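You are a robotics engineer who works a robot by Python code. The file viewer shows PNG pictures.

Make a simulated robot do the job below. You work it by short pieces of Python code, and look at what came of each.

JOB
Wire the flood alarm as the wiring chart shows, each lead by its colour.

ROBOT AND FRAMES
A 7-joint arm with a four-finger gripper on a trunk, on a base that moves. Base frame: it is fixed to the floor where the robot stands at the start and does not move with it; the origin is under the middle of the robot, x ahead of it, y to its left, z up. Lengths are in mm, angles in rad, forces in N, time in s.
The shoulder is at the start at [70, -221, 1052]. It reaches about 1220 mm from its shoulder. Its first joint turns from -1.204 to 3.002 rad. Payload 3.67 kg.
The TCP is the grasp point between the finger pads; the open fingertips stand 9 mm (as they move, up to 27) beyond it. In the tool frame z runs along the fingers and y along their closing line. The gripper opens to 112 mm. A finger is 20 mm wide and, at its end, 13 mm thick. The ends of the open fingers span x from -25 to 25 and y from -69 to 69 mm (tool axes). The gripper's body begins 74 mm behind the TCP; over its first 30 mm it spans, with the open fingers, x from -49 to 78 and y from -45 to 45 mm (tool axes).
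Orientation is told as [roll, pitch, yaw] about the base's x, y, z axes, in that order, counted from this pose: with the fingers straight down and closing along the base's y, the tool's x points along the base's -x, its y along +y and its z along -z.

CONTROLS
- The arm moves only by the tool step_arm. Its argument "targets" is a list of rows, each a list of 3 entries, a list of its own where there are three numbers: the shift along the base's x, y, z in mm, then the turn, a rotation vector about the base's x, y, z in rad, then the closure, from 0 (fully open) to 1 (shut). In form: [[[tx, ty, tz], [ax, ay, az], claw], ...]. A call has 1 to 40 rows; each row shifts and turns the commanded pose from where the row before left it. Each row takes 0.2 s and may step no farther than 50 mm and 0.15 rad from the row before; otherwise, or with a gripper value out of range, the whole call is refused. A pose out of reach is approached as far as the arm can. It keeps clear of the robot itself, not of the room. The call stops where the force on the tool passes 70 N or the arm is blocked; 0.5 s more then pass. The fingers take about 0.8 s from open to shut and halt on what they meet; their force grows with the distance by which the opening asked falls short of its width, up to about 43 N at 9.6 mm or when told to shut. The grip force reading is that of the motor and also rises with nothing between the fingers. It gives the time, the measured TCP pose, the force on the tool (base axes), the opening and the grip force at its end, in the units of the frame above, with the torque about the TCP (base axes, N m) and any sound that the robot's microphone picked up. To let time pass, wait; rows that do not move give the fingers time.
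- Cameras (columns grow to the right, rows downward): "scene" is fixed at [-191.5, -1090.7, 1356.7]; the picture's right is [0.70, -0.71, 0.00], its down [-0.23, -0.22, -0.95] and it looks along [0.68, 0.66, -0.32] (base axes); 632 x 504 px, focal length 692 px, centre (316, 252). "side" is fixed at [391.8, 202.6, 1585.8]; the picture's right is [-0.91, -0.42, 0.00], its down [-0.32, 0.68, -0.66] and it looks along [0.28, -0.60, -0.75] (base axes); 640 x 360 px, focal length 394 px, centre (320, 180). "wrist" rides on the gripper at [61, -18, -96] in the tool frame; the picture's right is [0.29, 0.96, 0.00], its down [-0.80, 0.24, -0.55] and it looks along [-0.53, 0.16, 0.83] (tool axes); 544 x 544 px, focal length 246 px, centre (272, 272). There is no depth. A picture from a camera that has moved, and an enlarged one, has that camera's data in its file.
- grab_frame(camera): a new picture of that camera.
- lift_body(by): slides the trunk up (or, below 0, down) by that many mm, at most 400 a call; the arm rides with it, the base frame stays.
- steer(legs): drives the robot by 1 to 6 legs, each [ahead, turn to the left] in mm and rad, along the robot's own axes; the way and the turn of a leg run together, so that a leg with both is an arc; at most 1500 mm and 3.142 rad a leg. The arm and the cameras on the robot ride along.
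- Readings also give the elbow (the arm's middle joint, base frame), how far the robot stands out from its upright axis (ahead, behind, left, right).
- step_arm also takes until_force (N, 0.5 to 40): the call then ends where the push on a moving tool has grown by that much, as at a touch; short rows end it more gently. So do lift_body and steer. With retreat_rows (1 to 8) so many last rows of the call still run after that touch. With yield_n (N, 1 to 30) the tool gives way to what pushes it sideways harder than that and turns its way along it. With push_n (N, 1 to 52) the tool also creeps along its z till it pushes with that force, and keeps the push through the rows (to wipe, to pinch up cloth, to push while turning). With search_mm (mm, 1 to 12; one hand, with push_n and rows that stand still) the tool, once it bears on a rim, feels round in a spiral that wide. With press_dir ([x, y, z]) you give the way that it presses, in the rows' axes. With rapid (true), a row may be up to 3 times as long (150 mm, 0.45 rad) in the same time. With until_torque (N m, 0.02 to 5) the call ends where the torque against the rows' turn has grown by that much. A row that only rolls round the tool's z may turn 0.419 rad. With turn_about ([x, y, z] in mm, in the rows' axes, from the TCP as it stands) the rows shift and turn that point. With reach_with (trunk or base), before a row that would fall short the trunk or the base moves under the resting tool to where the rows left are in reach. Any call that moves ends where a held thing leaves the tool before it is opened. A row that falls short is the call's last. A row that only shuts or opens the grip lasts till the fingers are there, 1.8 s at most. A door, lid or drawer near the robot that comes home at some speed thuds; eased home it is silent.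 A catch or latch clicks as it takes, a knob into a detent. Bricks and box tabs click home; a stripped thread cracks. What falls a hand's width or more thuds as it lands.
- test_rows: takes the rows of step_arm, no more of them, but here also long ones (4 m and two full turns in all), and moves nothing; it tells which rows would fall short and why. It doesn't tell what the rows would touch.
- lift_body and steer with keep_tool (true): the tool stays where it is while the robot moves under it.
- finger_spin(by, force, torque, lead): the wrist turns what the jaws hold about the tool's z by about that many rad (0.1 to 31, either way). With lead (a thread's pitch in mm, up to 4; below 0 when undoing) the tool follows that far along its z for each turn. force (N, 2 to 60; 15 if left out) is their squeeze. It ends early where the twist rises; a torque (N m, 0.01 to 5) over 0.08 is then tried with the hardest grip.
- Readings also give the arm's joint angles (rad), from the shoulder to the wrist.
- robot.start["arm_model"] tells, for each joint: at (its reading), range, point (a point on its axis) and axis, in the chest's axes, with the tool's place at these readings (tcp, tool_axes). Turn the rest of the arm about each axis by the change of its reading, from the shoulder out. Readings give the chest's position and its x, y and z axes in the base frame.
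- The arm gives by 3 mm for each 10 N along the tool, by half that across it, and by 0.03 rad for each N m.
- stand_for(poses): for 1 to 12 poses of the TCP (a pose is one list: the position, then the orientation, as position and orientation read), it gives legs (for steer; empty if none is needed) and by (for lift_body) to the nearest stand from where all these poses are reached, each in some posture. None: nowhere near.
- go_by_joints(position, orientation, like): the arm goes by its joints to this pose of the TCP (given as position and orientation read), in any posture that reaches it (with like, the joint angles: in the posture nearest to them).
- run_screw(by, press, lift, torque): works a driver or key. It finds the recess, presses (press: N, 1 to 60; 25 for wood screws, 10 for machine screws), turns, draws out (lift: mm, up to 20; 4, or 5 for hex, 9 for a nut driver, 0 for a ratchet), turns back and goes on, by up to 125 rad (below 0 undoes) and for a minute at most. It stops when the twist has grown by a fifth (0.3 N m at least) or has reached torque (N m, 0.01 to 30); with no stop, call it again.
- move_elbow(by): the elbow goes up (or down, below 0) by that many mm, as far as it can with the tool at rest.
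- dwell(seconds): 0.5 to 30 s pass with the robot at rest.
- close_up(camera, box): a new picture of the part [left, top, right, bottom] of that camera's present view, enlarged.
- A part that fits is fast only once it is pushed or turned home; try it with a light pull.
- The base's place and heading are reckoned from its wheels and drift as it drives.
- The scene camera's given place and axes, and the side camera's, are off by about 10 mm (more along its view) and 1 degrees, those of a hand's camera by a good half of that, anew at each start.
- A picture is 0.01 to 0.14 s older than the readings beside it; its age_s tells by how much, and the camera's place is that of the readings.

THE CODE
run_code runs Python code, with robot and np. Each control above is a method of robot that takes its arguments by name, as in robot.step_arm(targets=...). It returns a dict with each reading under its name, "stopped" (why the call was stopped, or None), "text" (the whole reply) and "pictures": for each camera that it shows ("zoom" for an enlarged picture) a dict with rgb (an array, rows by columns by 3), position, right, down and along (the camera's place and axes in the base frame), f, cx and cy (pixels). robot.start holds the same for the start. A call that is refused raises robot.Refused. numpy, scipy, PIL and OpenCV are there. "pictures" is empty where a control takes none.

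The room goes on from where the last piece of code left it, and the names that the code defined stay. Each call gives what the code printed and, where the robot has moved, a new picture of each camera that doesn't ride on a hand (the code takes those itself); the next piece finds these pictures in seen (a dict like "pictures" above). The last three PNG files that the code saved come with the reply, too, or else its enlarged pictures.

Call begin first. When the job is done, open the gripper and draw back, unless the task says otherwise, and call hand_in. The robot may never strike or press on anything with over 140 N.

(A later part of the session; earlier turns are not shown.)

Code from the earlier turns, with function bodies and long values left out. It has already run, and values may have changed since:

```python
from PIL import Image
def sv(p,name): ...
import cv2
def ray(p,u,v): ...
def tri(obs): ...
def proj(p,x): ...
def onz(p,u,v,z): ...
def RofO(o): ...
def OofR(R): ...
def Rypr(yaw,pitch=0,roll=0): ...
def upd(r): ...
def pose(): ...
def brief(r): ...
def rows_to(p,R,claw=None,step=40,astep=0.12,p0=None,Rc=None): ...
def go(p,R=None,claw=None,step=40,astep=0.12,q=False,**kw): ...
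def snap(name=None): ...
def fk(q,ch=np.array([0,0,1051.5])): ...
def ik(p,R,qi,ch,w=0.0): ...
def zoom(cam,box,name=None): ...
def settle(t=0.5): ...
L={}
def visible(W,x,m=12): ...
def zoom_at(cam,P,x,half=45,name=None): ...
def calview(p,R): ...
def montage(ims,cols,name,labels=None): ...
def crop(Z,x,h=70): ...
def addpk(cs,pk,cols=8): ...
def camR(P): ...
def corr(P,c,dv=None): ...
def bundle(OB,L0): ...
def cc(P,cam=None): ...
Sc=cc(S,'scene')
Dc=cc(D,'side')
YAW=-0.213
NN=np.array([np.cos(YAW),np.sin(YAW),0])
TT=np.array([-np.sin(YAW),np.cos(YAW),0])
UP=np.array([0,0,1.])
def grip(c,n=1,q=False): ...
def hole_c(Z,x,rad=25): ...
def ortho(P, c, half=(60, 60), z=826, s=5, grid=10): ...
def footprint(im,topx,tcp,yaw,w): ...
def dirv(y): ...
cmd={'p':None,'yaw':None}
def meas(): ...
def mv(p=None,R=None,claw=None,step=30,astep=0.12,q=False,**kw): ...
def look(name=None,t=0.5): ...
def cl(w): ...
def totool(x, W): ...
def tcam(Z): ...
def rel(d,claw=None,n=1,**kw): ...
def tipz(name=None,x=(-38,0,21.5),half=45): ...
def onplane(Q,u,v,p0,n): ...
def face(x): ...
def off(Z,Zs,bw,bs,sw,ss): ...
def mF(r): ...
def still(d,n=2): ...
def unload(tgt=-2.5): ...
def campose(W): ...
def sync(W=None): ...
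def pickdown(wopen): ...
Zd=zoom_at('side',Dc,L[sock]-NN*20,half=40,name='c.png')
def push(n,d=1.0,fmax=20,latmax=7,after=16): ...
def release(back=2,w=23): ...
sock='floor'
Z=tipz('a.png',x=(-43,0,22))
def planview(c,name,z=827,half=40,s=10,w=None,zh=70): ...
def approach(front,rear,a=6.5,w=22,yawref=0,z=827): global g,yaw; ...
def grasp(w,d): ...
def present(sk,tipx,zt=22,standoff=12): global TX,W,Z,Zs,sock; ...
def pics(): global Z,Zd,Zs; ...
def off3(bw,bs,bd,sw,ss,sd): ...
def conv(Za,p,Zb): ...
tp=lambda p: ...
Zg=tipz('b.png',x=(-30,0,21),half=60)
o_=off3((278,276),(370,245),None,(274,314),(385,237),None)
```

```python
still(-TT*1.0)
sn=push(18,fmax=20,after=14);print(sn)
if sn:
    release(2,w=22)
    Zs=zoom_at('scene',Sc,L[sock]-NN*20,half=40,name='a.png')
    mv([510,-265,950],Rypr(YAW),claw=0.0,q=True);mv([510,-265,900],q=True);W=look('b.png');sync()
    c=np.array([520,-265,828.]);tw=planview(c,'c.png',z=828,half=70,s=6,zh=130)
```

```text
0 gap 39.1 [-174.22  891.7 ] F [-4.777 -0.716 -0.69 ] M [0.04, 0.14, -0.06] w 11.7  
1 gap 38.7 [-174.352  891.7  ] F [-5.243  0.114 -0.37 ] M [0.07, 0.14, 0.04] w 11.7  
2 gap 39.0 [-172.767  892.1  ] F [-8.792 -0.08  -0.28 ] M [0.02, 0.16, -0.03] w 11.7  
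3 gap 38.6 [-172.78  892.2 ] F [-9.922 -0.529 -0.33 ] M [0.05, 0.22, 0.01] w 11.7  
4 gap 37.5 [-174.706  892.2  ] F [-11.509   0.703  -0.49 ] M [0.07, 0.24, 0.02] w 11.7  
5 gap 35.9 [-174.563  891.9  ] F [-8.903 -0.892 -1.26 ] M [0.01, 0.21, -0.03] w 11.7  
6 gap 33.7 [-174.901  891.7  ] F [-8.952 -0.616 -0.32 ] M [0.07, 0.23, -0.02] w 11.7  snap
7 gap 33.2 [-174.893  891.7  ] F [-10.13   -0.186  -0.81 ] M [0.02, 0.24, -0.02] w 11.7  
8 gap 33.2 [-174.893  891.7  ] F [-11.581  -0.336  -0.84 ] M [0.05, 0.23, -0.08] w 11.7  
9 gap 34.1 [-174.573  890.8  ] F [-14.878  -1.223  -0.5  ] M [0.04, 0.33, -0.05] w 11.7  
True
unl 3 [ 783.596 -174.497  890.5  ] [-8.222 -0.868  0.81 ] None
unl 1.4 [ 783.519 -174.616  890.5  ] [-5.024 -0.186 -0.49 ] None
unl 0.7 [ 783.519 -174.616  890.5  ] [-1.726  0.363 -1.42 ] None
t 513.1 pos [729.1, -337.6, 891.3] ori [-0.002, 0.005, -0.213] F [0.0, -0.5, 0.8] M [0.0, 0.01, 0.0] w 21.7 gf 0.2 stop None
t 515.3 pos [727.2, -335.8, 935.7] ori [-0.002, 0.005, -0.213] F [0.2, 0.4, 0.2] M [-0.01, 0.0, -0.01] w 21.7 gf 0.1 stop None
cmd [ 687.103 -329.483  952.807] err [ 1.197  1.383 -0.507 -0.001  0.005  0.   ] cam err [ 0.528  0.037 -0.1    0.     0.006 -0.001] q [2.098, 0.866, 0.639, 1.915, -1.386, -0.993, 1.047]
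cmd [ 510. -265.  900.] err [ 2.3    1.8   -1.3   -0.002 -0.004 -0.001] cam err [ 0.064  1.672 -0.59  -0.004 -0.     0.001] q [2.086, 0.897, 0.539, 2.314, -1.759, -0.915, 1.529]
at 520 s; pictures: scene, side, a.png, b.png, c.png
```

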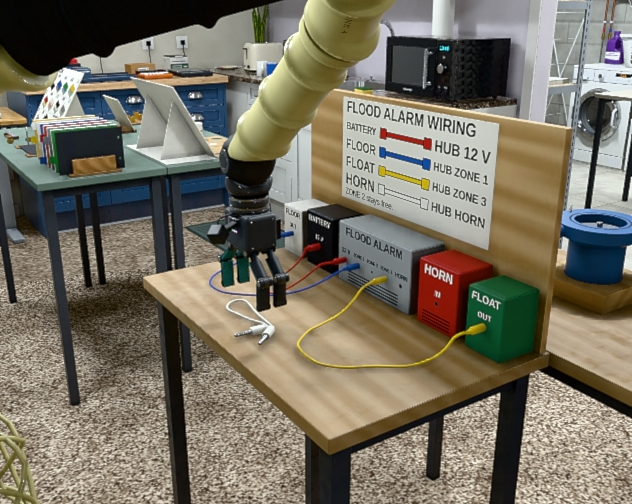

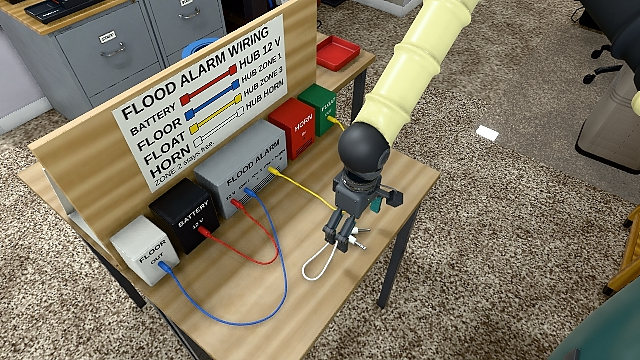

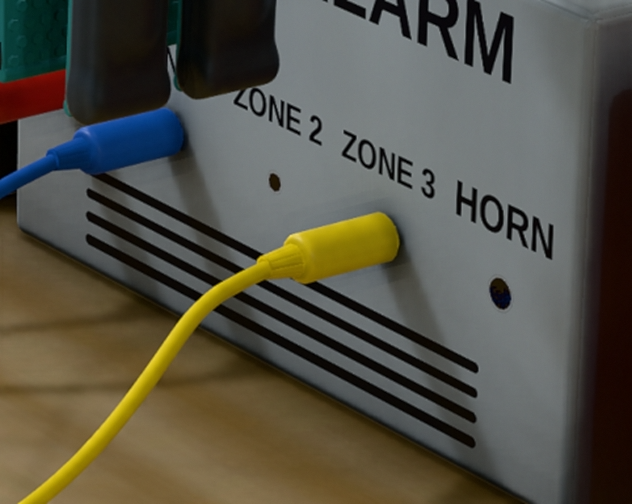

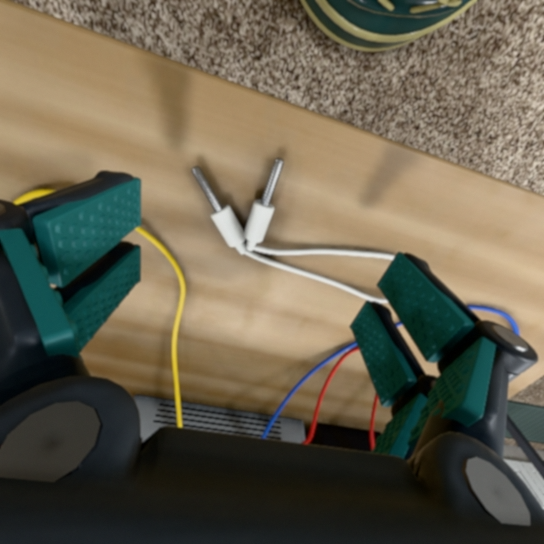

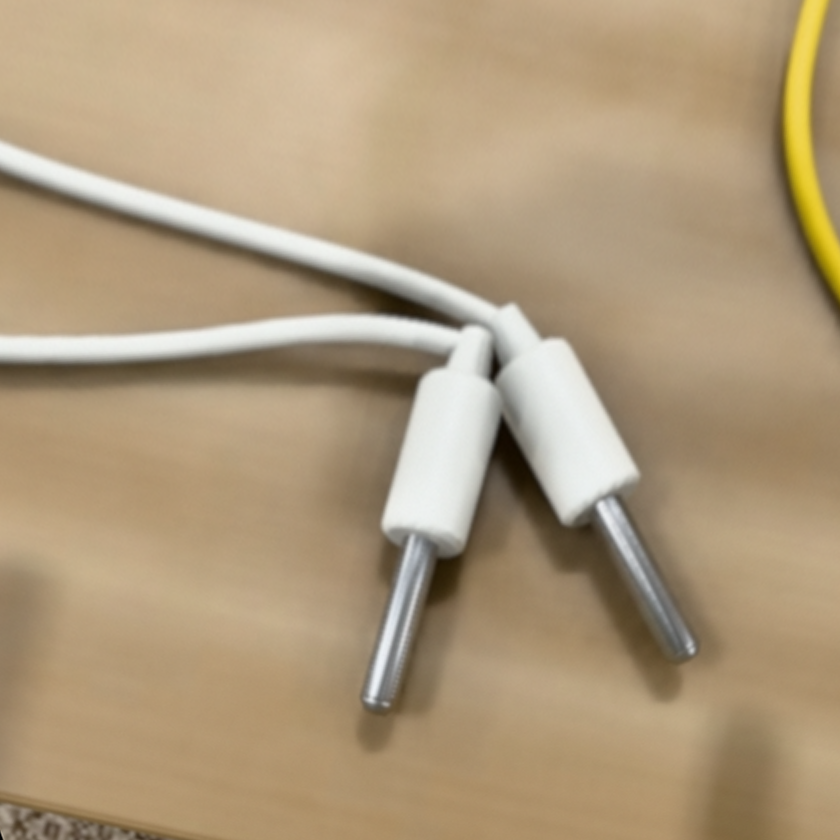

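```python
pb,pt=tw(603,497),tw(685,655);ax=(pt-pb)/np.linalg.norm(pt-pb);print(pb,pt,np.linalg.norm(pt-pb))
yaw=np.arctan2(-ax[1],-ax[0]);g=pb+ax*(7+25);print(yaw,g)
im=np.array(Image.open('c.png'));tp=lambda p:(int(round((c[1]+70-p[1])*6)),int(round((c[0]+70-p[0])*6)))
footprint(im,tp,g,yaw,15);Image.fromarray(im).save('b.png')
mv([g[0],g[1],872],Rypr(yaw),claw=cl(15),q=True,step=15);grip(cl(15),q=True);W=look()
tw=planview(g+dirv(yaw)*20,'a.png',w=15,z=828)
```

```text
[ 507.167 -295.5    828.   ] [ 480.833 -309.167  828.   ] 29.668539266742215
0.47872184399576556 [ 478.764 -310.241  828.   ]
cmd [ 478.764 -310.241  872.   ] err [-0.564 -0.459 -0.4    0.004  0.002 -0.003] cam err [-1.528 -1.401  0.422  0.005  0.002 -0.001] q [2.138, 0.969, 0.379, 2.34, -1.854, -0.852, 0.81]
at 522 s; pictures: scene, side, b.png, a.png
```

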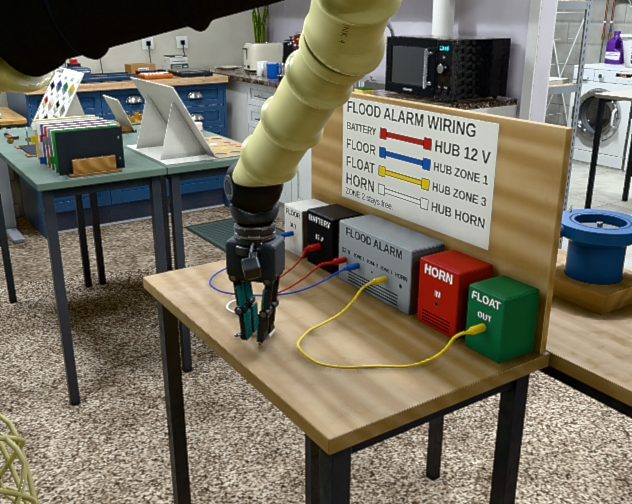

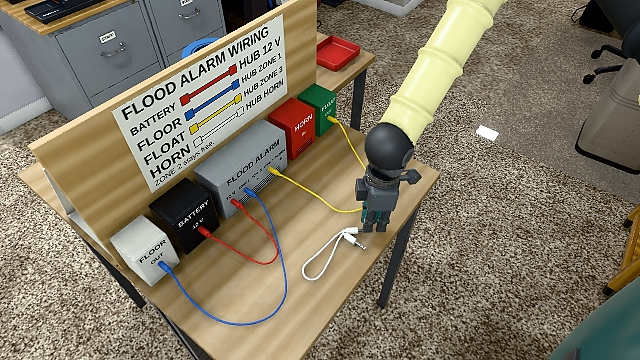

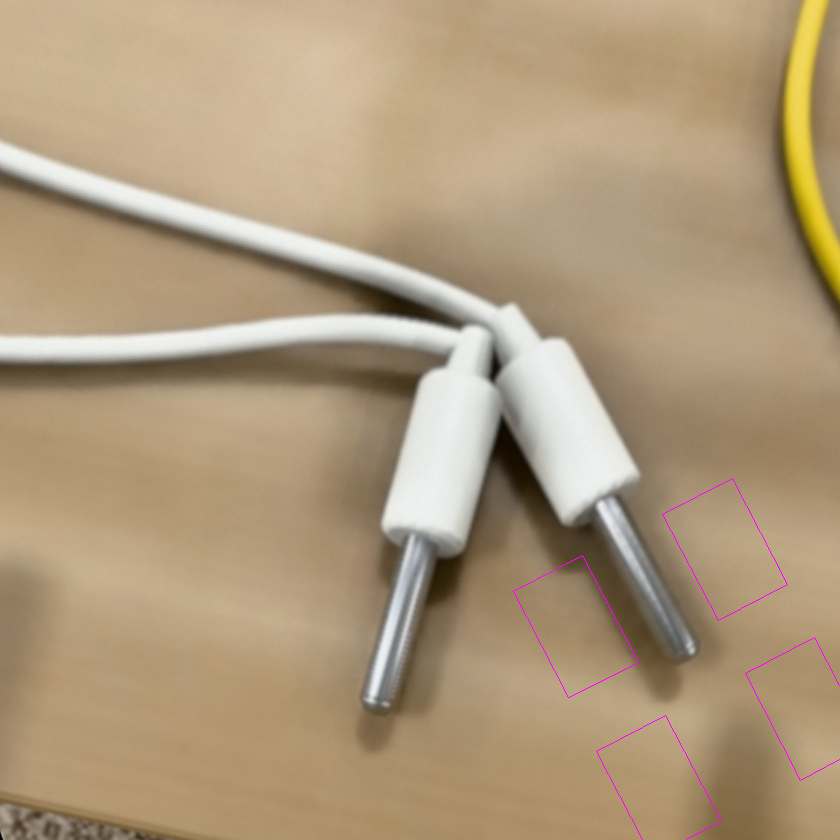

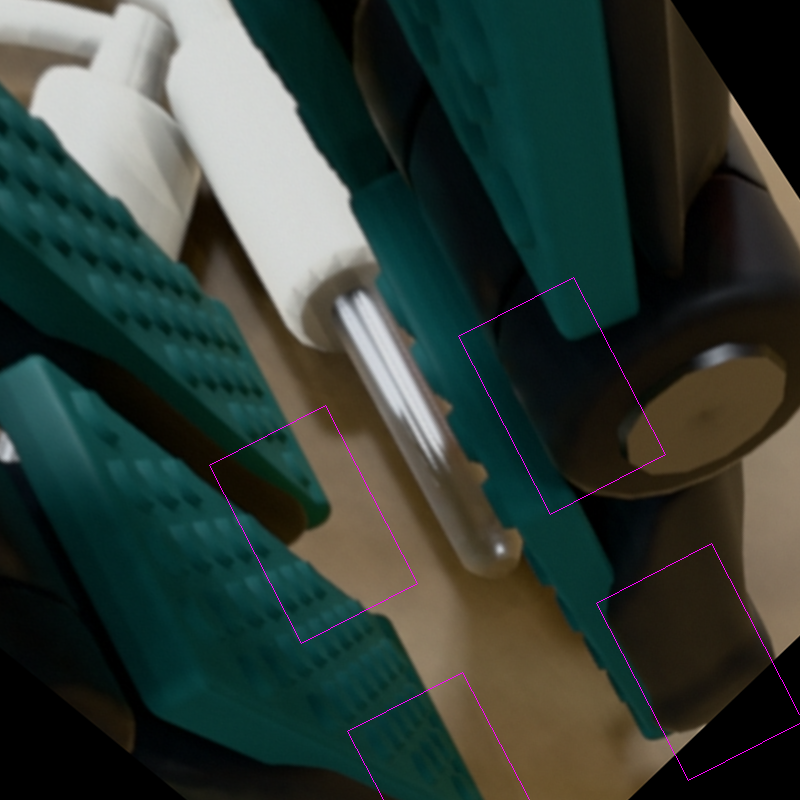

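```python
pickdown(15);grip(cl(9),q=True);grip(cl(1),2);W=look();sync();tipz('a.png',x=(-30,0,21),half=70)
zg=cmd['p'][2]
mv(cmd['p']+[4,-8,45],step=8,q=True);settle()
zoom_at('scene',Sc,cmd['p']+[20,10,-30],half=53,name='b.png');
def tcp_for(rear,pyaw,z): # rear = end of the sleeve, 70 mm from the TCP
    return np.r_[np.array(rear[:2])+dirv(pyaw)[:2]*69,z]
print(robot.test_rows(targets=[[(tcp_for([600,-385],-1.2,895)-cmd['p']).tolist(),[0,0,1.46],0.99]])['text'])
```

```text
t 527.1 pos [479.1, -311.9, 846.2] ori [0.005, 0.0, 0.476] F [-0.9, 0.6, 1.0] M [0.02, 0.05, -0.01] w 14.6 gf 0.0 stop stopped in row 18: the force on the tool changed by as much as was asked; the commanded pose now lies on the row's line, as far along as the tool got
t 527.6 pos [478.7, -311.7, 847.1] ori [0.005, 0.0, 0.476] F [-0.1, -0.2, -0.6] M [-0.02, 0.02, -0.01] w 14.6 gf 0.1 stop None
t 529.0 pos [479.1, -311.8, 847.0] ori [0.005, 0.0, 0.476] F [0.2, -0.5, 0.7] M [0.0, 0.02, -0.02] w 6.2 gf 42.1 stop None
cmd [ 479.1 -311.9  847.2] err [ 0.     0.1   -0.2    0.004  0.002 -0.003] cam err [-0.236  0.36   1.536  0.006  0.003 -0.004] q [2.08, 0.951, 0.38, 2.316, -1.902, -0.819, 0.841]
every row is in reach
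at 532 s; pictures: scene, side, a.png, b.png
```

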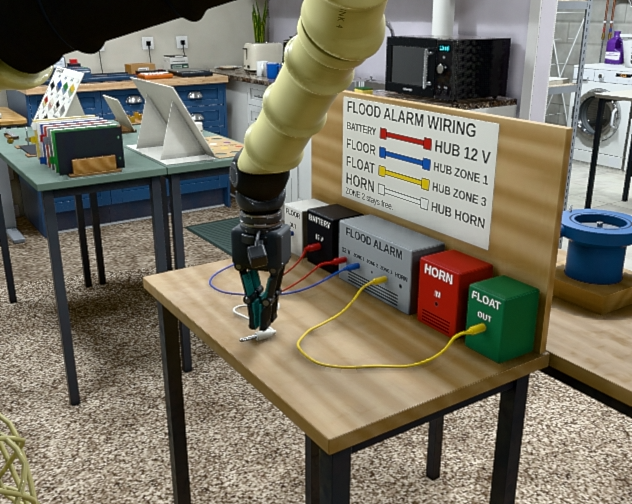

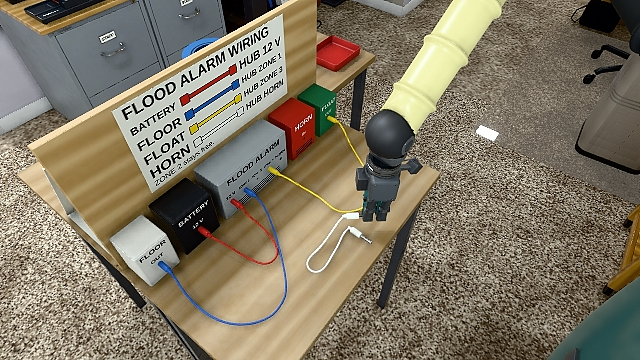

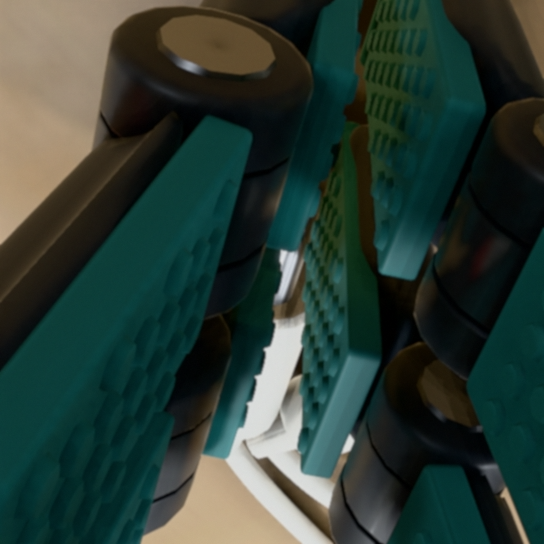

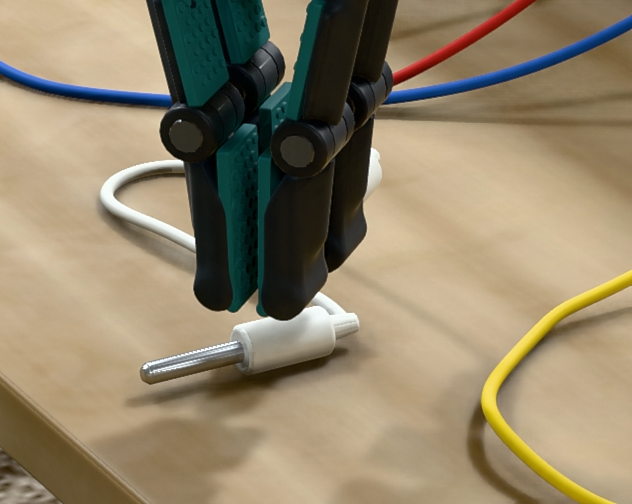

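```python
mv(tcp_for([560,-330],-1.9,905),Rypr(-1.9+np.pi),step=10,q=True)
mv(tcp_for([600,-400],-1.25,895),Rypr(-1.25+np.pi),step=10,q=True)
mv(tcp_for([600,-402],-1.25,858),step=8,q=True);settle()
zoom_at('scene',Sc,[590,-370,840],half=90,name='a.png');zoom_at('side',Dc,[570,-330,840],half=90,name='b.png');
```

```text
at 539 s; pictures: scene, side, a.png, b.png
```

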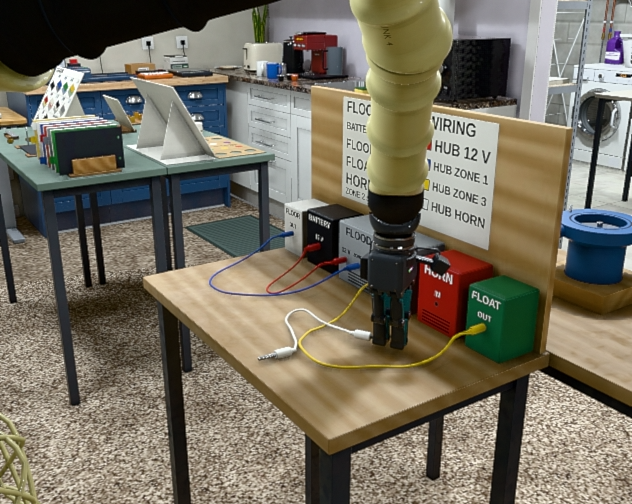

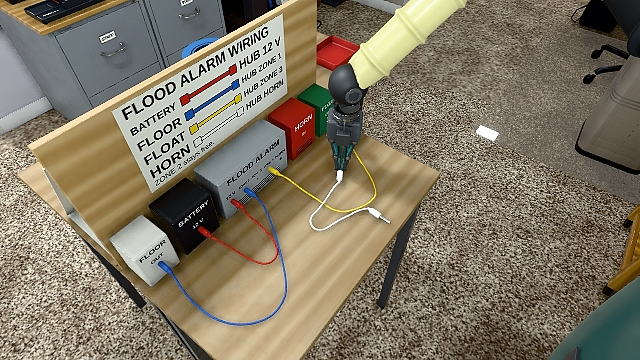

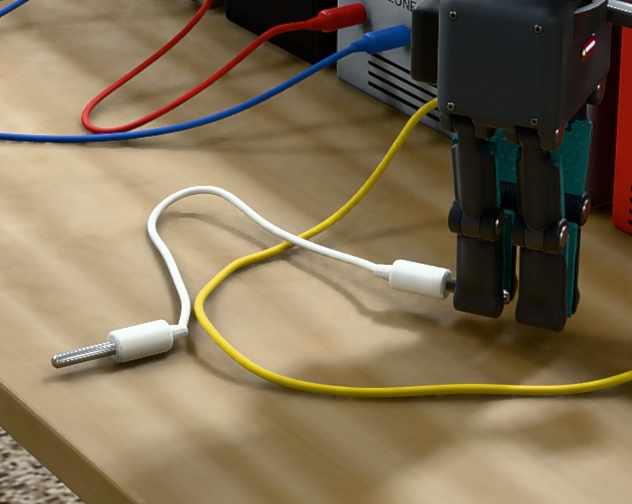

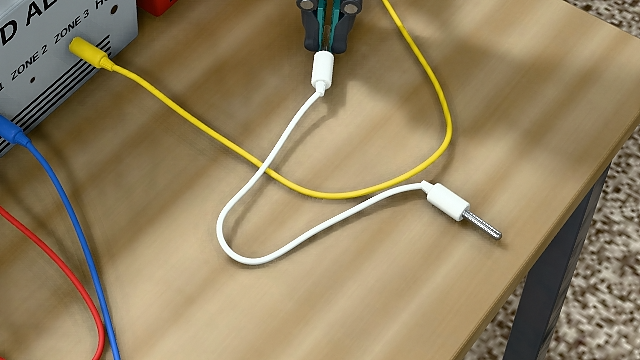

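```python
rel([0,0,-14],n=28,until_force=2.5)
rel([0,0,0.5])
grip(cl(10),q=True);grip(cl(18),2)
zoom_at('side',Dc,[570,-360,840],half=90,name='a.png')
mv(cmd['p']+UP*70,step=12,q=True);W=look();sync()
mv([605,-405,930],Rypr(-1.25),claw=0.5,q=True);mv([605,-405,895],q=True);W=look('b.png');sync()
c=np.array([607,-420,828.]);tw=planview(c,'c.png',z=828,half=50,s=8,zh=90)
```

```text
t 543.5 pos [622.0, -467.2, 846.4] ori [-0.01, -0.002, 1.893] F [0.0, 0.0, 1.4] M [0.03, -0.03, -0.01] w 6.2 gf 42.0 stop stopped in row 22: the force on the tool changed by as much as was asked; the commanded pose now lies on the row's line, as far along as the tool got
t 543.9 pos [620.8, -467.4, 847.9] ori [-0.008, -0.002, 1.893] F [0.7, -0.2, 0.4] M [0.01, 0.02, -0.02] w 6.2 gf 41.5 stop None
t 545.4 pos [622.2, -467.1, 847.6] ori [0.001, 0.0, 1.893] F [0.2, 0.2, -0.1] M [0.02, 0.02, 0.01] w 18.1 gf 0.0 stop None
cmd [ 622.  -467.2  916.9] err [ 0.4   -0.6    0.9   -0.     0.001  0.001] cam err [-1.798 -0.248  2.814 -0.002 -0.002  0.002] q [2.304, 1.03, 0.293, 1.958, -1.426, -0.881, -1.251]
the arm can: row 17 (row 17: joint 7 at its end (1 is at the shoulder); short by 2.0 mm and 0.122 rad)
joints allow a turn about the tool's z of: [5.934, 0.0]
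trunk travel left (down, up): [-730.0, 110.0]
robot x, y, heading: [-1.8, -3.6, 0.002]
stands out: [681.0, 280.0, 300.0, 785.0]
chest position: [1.1, -0.2, 1282.7]
chest axes: [[1.0, 0.0, -0.0004], [0.0, 1.0, 0.0011], [0.0004, -0.0011, 1.0]]
t 551.5 pos [612.9, -430.0, 926.7] ori [0.0, -0.004, -2.528] F [0.2, -0.1, -0.4] M [-0.01, 0.03, -0.01] w 55.9 gf 0.1 stop None
cmd [ 605. -405.  895.] err [-0.3   -1.6   -2.1    0.002 -0.001 -0.   ] cam err [-2.227 -1.727 -2.117  0.003 -0.     0.001] q [2.082, 1.101, 0.572, 2.033, -1.595, -0.998, -2.932]
at 553 s; pictures: scene, side, a.png, b.png, c.png
```

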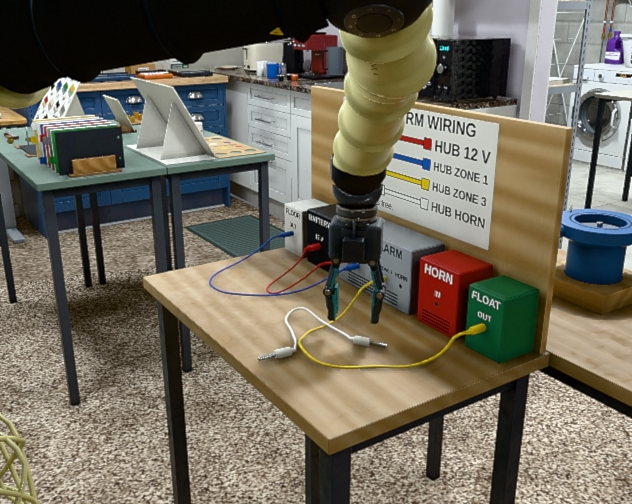

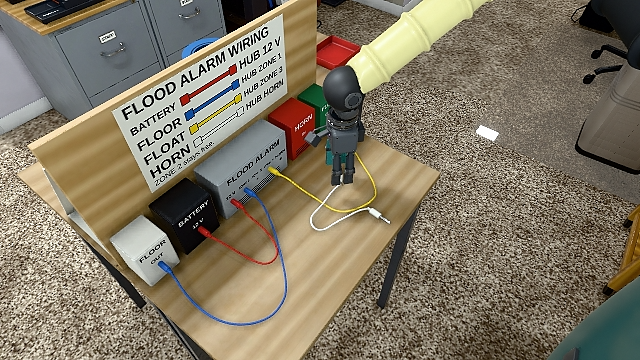

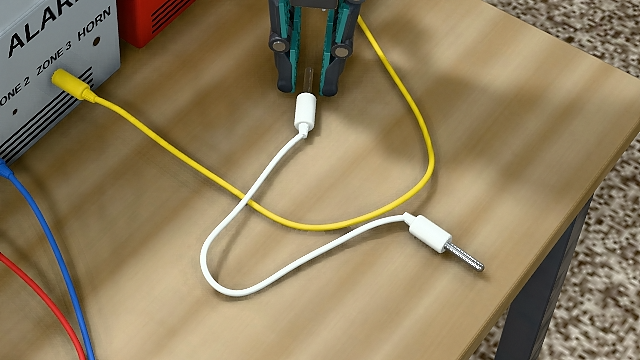

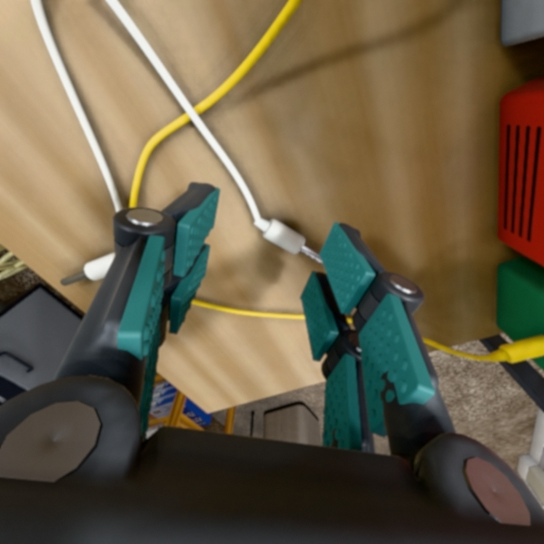

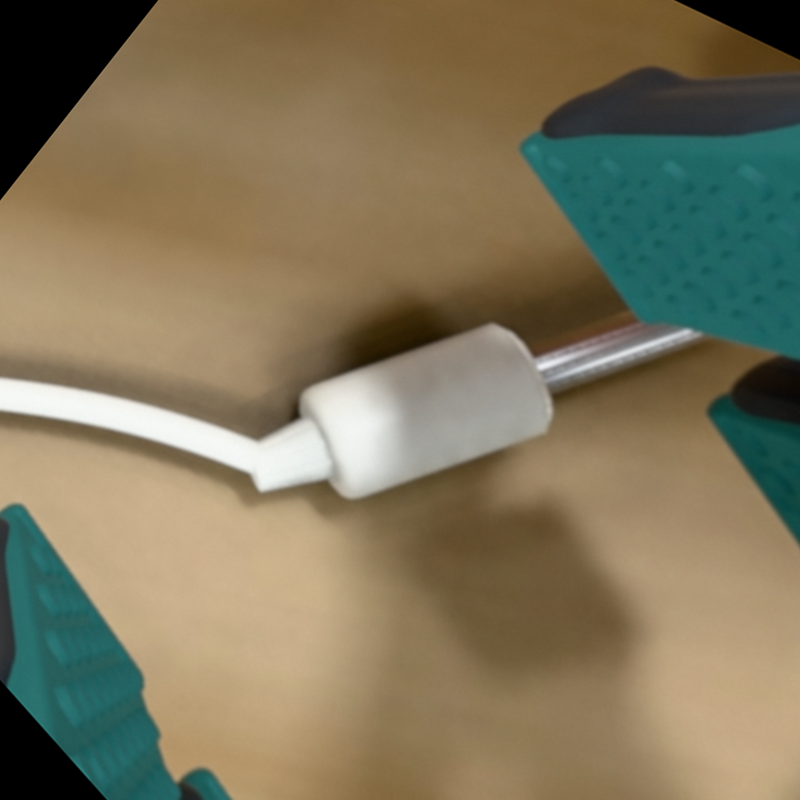

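```python
fr,re_=tw(527,379),tw(320,449);ax=(fr-re_)/np.linalg.norm(fr-re_);print(np.linalg.norm(fr-re_));cen=fr-ax*16.5
yaw=-1.52;g=cen-dirv(yaw)*15
im=np.array(Image.open('c.png'));tp=lambda p:(int(round((c[1]+50-p[1])*8)),int(round((c[0]+50-p[0])*8)))
footprint(im,tp,g,yaw,30);Image.fromarray(im).save('b.png')
mv([605,-405,925],Rypr(1.9),q=True);mv([605,-405,925],Rypr(0.2),q=True);mv([605,-405,925],Rypr(yaw),q=True);W=look();sync()
mv([g[0],g[1],875],Rypr(yaw),claw=cl(30),q=True,step=15);grip(cl(30),q=True);W=look()
tw=planview(g+dirv(yaw)*5,'a.png',w=30,z=828)
```

```text
27.31443070979148
cmd [ 605. -405.  925.] err [ 1.4   -0.1    0.1    0.007 -0.001 -0.002] cam err [ 0.572  0.057  0.544  0.007  0.002 -0.001] q [2.114, 1.131, 0.607, 2.049, -1.573, -1.058, 2.33]
cmd [ 603.578 -405.264  875.   ] err [ 1.722  1.764 -0.7   -0.005  0.002 -0.001] cam err [-0.623  0.326  1.086 -0.005  0.002 -0.001] q [2.033, 1.091, 0.586, 2.025, -1.63, -0.977, 2.368]
at 566 s; pictures: scene, side, b.png, a.png
```

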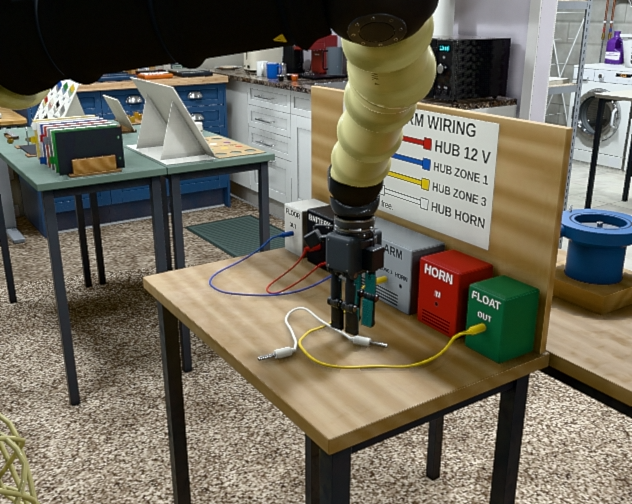

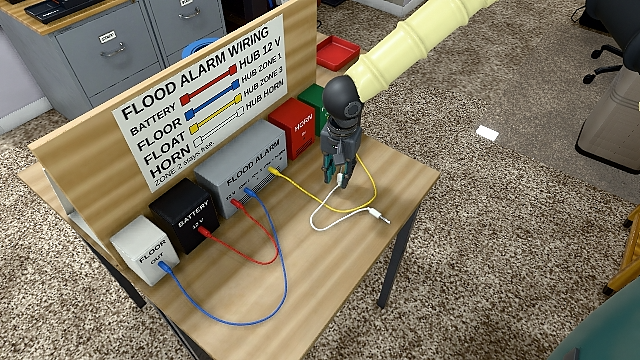

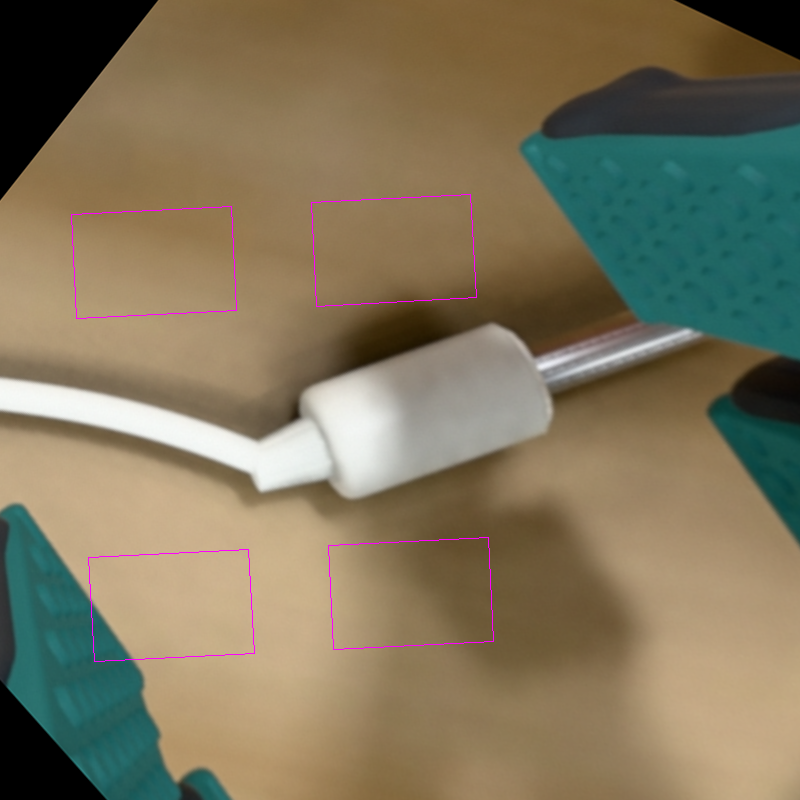

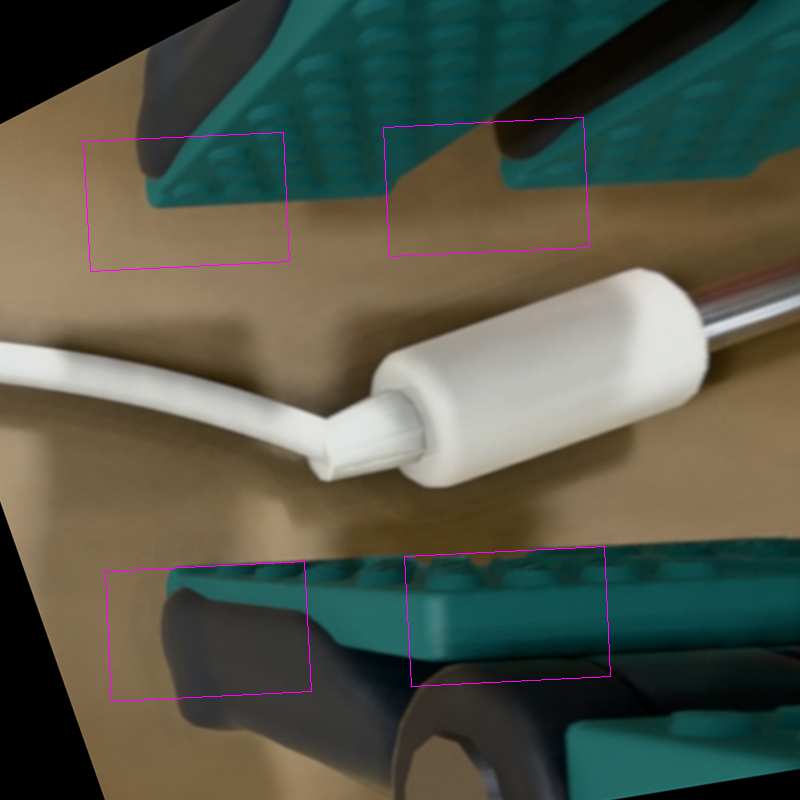

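```python
rel([1.0,-1.5,0])
pickdown(30);W=look();zoom_at('scene',Sc,cmd['p']+[5,-25,-15],half=40,name='a.png')
for w in (25,21,17.5): grip(cl(w),q=True)
grip(cl(4.5),2);W=look();sync()
Zg=tipz('b.png',x=(-45,0,21),half=60)
zoom_at('scene',Sc,cmd['p']+[5,-25,-15],half=40,name='c.png');
```

```text
t 566.4 pos [605.2, -405.9, 875.3] ori [-0.002, -0.005, -1.521] F [-0.5, -0.2, -0.1] M [-0.02, -0.02, 0.02] w 30.1 gf 0.0 stop None
t 570.9 pos [604.3, -406.6, 847.3] ori [0.0, -0.005, -1.521] F [0.6, -0.6, 1.4] M [0.06, -0.03, -0.04] w 30.1 gf 0.6 stop stopped in row 15: the force on the tool changed by as much as was asked; the commanded pose now lies on the row's line, as far along as the tool got
t 571.5 pos [605.0, -407.3, 848.7] ori [-0.002, -0.005, -1.521] F [-0.2, 0.1, 0.5] M [0.0, -0.02, 0.0] w 30.1 gf 0.1 stop None
cmd [ 604.3 -406.6  848.3] err [ 0.7   -0.8    0.5   -0.005  0.002 -0.001] cam err [-0.564 -0.516  0.826 -0.004  0.    -0.002] q [1.993, 1.068, 0.571, 2.0, -1.649, -0.927, 2.379]
t 573.9 pos [605.1, -407.7, 848.8] ori [-0.002, -0.002, -1.522] F [-0.1, 1.0, -0.7] M [0.01, -0.01, -0.02] w 13.8 gf 38.3 stop None
cmd [ 604.3 -406.6  848.3] err [ 0.7   -1.1    0.4   -0.002  0.002 -0.002] cam err [-1.173  0.591  0.894 -0.002  0.001 -0.001] q [1.993, 1.07, 0.571, 1.998, -1.646, -0.927, 2.374]
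at 574 s; pictures: scene, side, a.png, b.png, c.png
```

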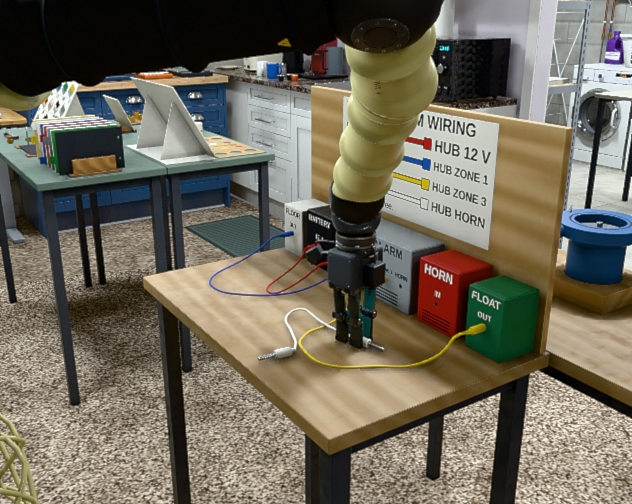

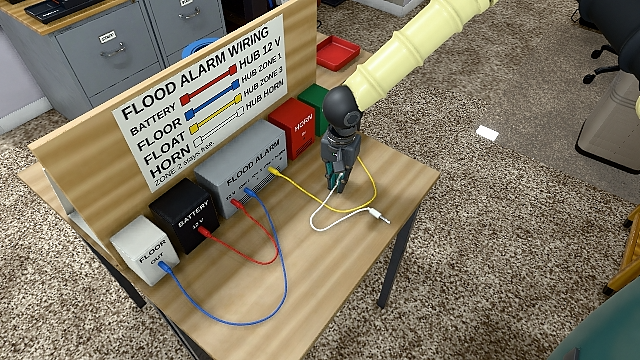

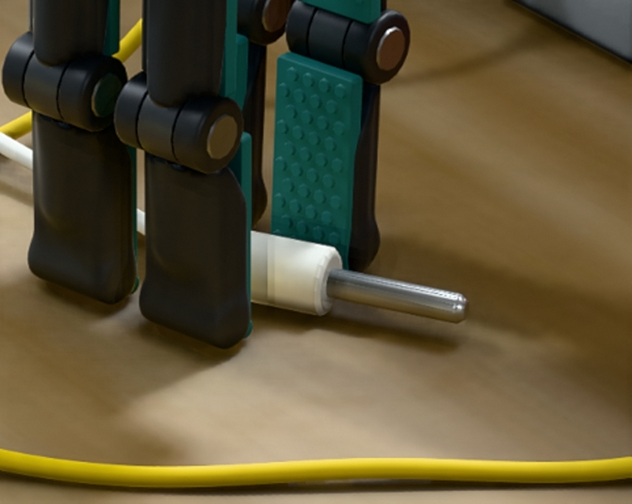

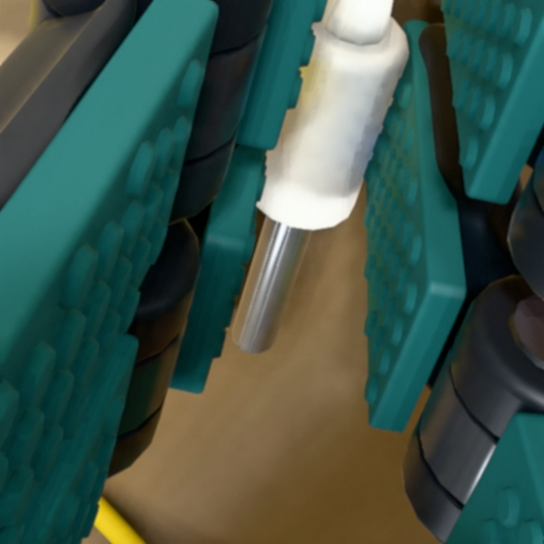

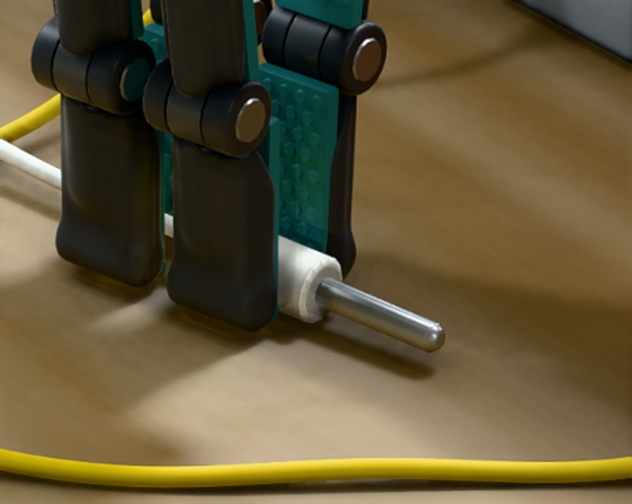

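```python
mv(cmd['p']+UP*50+[15,-10,0],step=10,q=True);mv([655,-455,900],Rypr(-0.9),step=10,q=True);settle()
def pics():
    global Z,Zs,Zd
    Z=tipz('a.png',x=(-TX+8,0,22),half=50);Zs=zoom_at('scene',Sc,L[sock]-NN*25,half=40,name='b.png');Zd=zoom_at('side',Dc,L[sock]-NN*25,half=36,name='c.png')
sock='horn';TX=63;p=L[sock]-NN*(TX+12)+UP*21
mv(p-NN*10+UP*8,Rypr(YAW),step=10,astep=0.08,q=True);W=look();sync();mv(p,Rypr(YAW),step=6,q=True);W=look();pics();print(conv(Zg,(253,335),Z))
```

```text
cmd [ 650.37  -458.506  899.17 ] err [ 2.03  -0.594 -0.37   0.002 -0.008 -0.002] cam err [ 2.054 -1.112  1.109  0.005 -0.007 -0.003] q [2.054, 1.115, 0.611, 1.887, -1.522, -1.009, 0.873]
cmd [ 660.144 -460.62   891.17 ] err [-0.544  1.02  -1.37   0.001 -0.001  0.005] cam err [-1.951  0.397 -1.34   0.    -0.002  0.006] q [2.032, 1.091, 0.611, 1.859, -1.511, -0.995, 0.857]
(270.914917325665, 293.20943565780016)
at 582 s; pictures: scene, side, a.png, b.png, c.png
```

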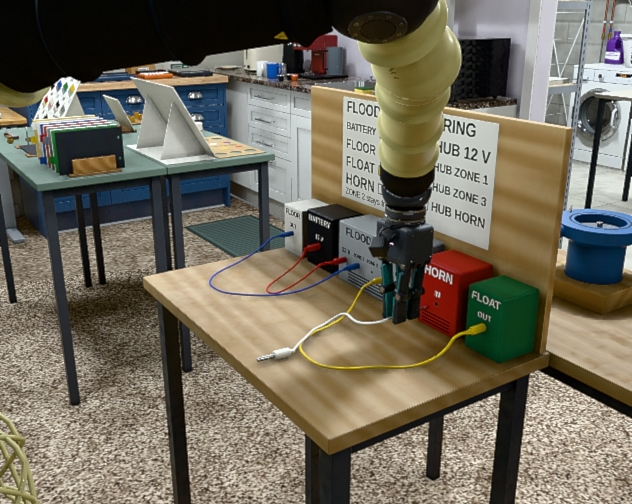

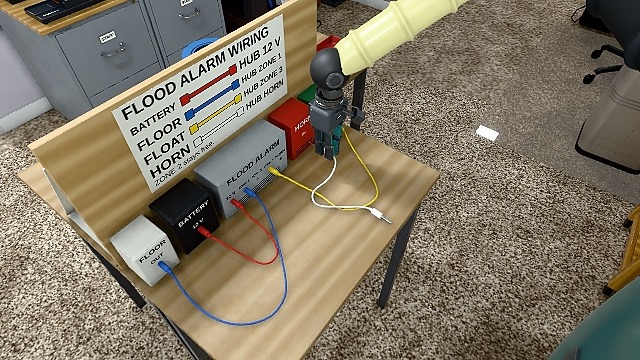

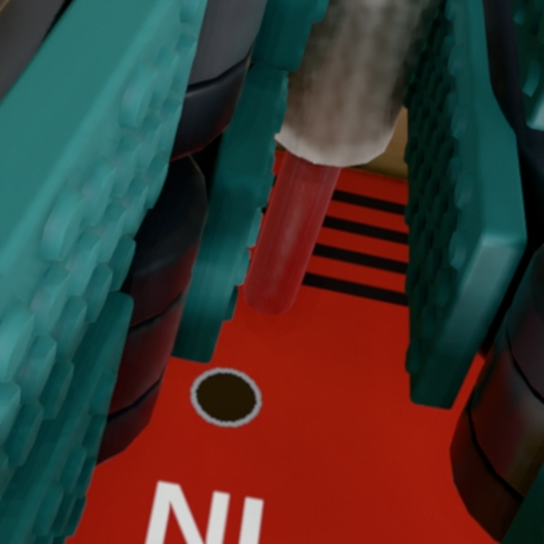

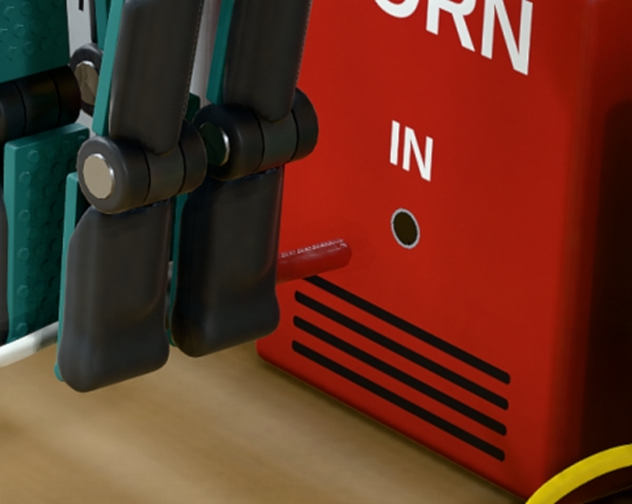

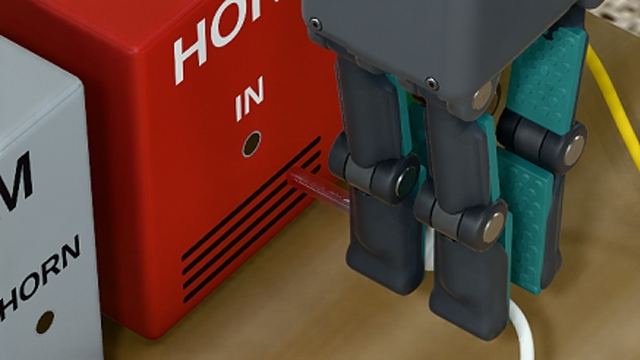

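```python
o_=off3((271,291),(338,254),(297,177),(226,397),(405,229),(251,144))
b=L[sock]+NN*o_[0]+TT*o_[1]+UP*o_[2]
ims=[]
for P in (Z,Zs,Zd):
    Q=cc(P);im=P['rgb'].copy();a0=proj(Q,b);a1=proj(Q,b-NN*45)
    cv2.line(im,tuple(np.int32(a0)),tuple(np.int32(a1)),(0,255,0),1)
    im=cv2.getRectSubPix(im,(200,200),tuple(map(float,proj(Q,b-NN*10))));ims.append(cv2.resize((255*(im/255.)**0.7).astype(np.uint8),(400,400),interpolation=cv2.INTER_CUBIC))
montage(ims,3,'d.png')
```

```text
ball-socket (n,t,z) [-18.302   1.224  -1.73 ] [0.44, 0.35, 0.18] [0.68, 0.43, 0.38] ball tool [-58.426   0.652  21.864]
at 582 s; pictures: d.png
```

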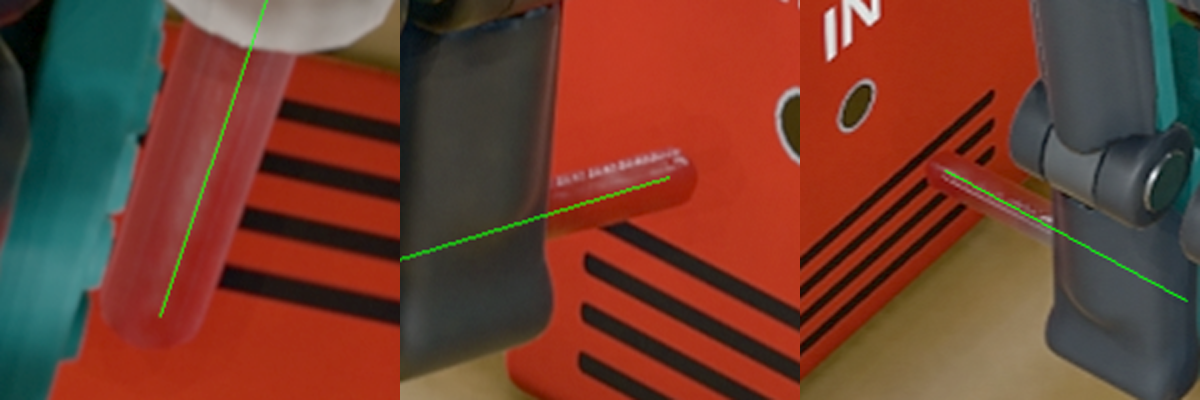

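```python
mv(cmd['p']+NN*(-o_[0]-7.5)-TT*o_[1]+UP*(-o_[2]-1.1),Rypr(YAW-0.003,-0.019),step=3,q=True);W=look();pics()
```

```text
cmd [ 670.443 -464.1    891.8  ] err [-0.843  0.5   -0.    -0.002 -0.002 -0.001] cam err [-1.976 -0.399  0.432 -0.003  0.    -0.   ] q [2.042, 1.087, 0.611, 1.848, -1.513, -0.991, 0.86]
at 584 s; pictures: scene, side, a.png, b.png, c.png
```

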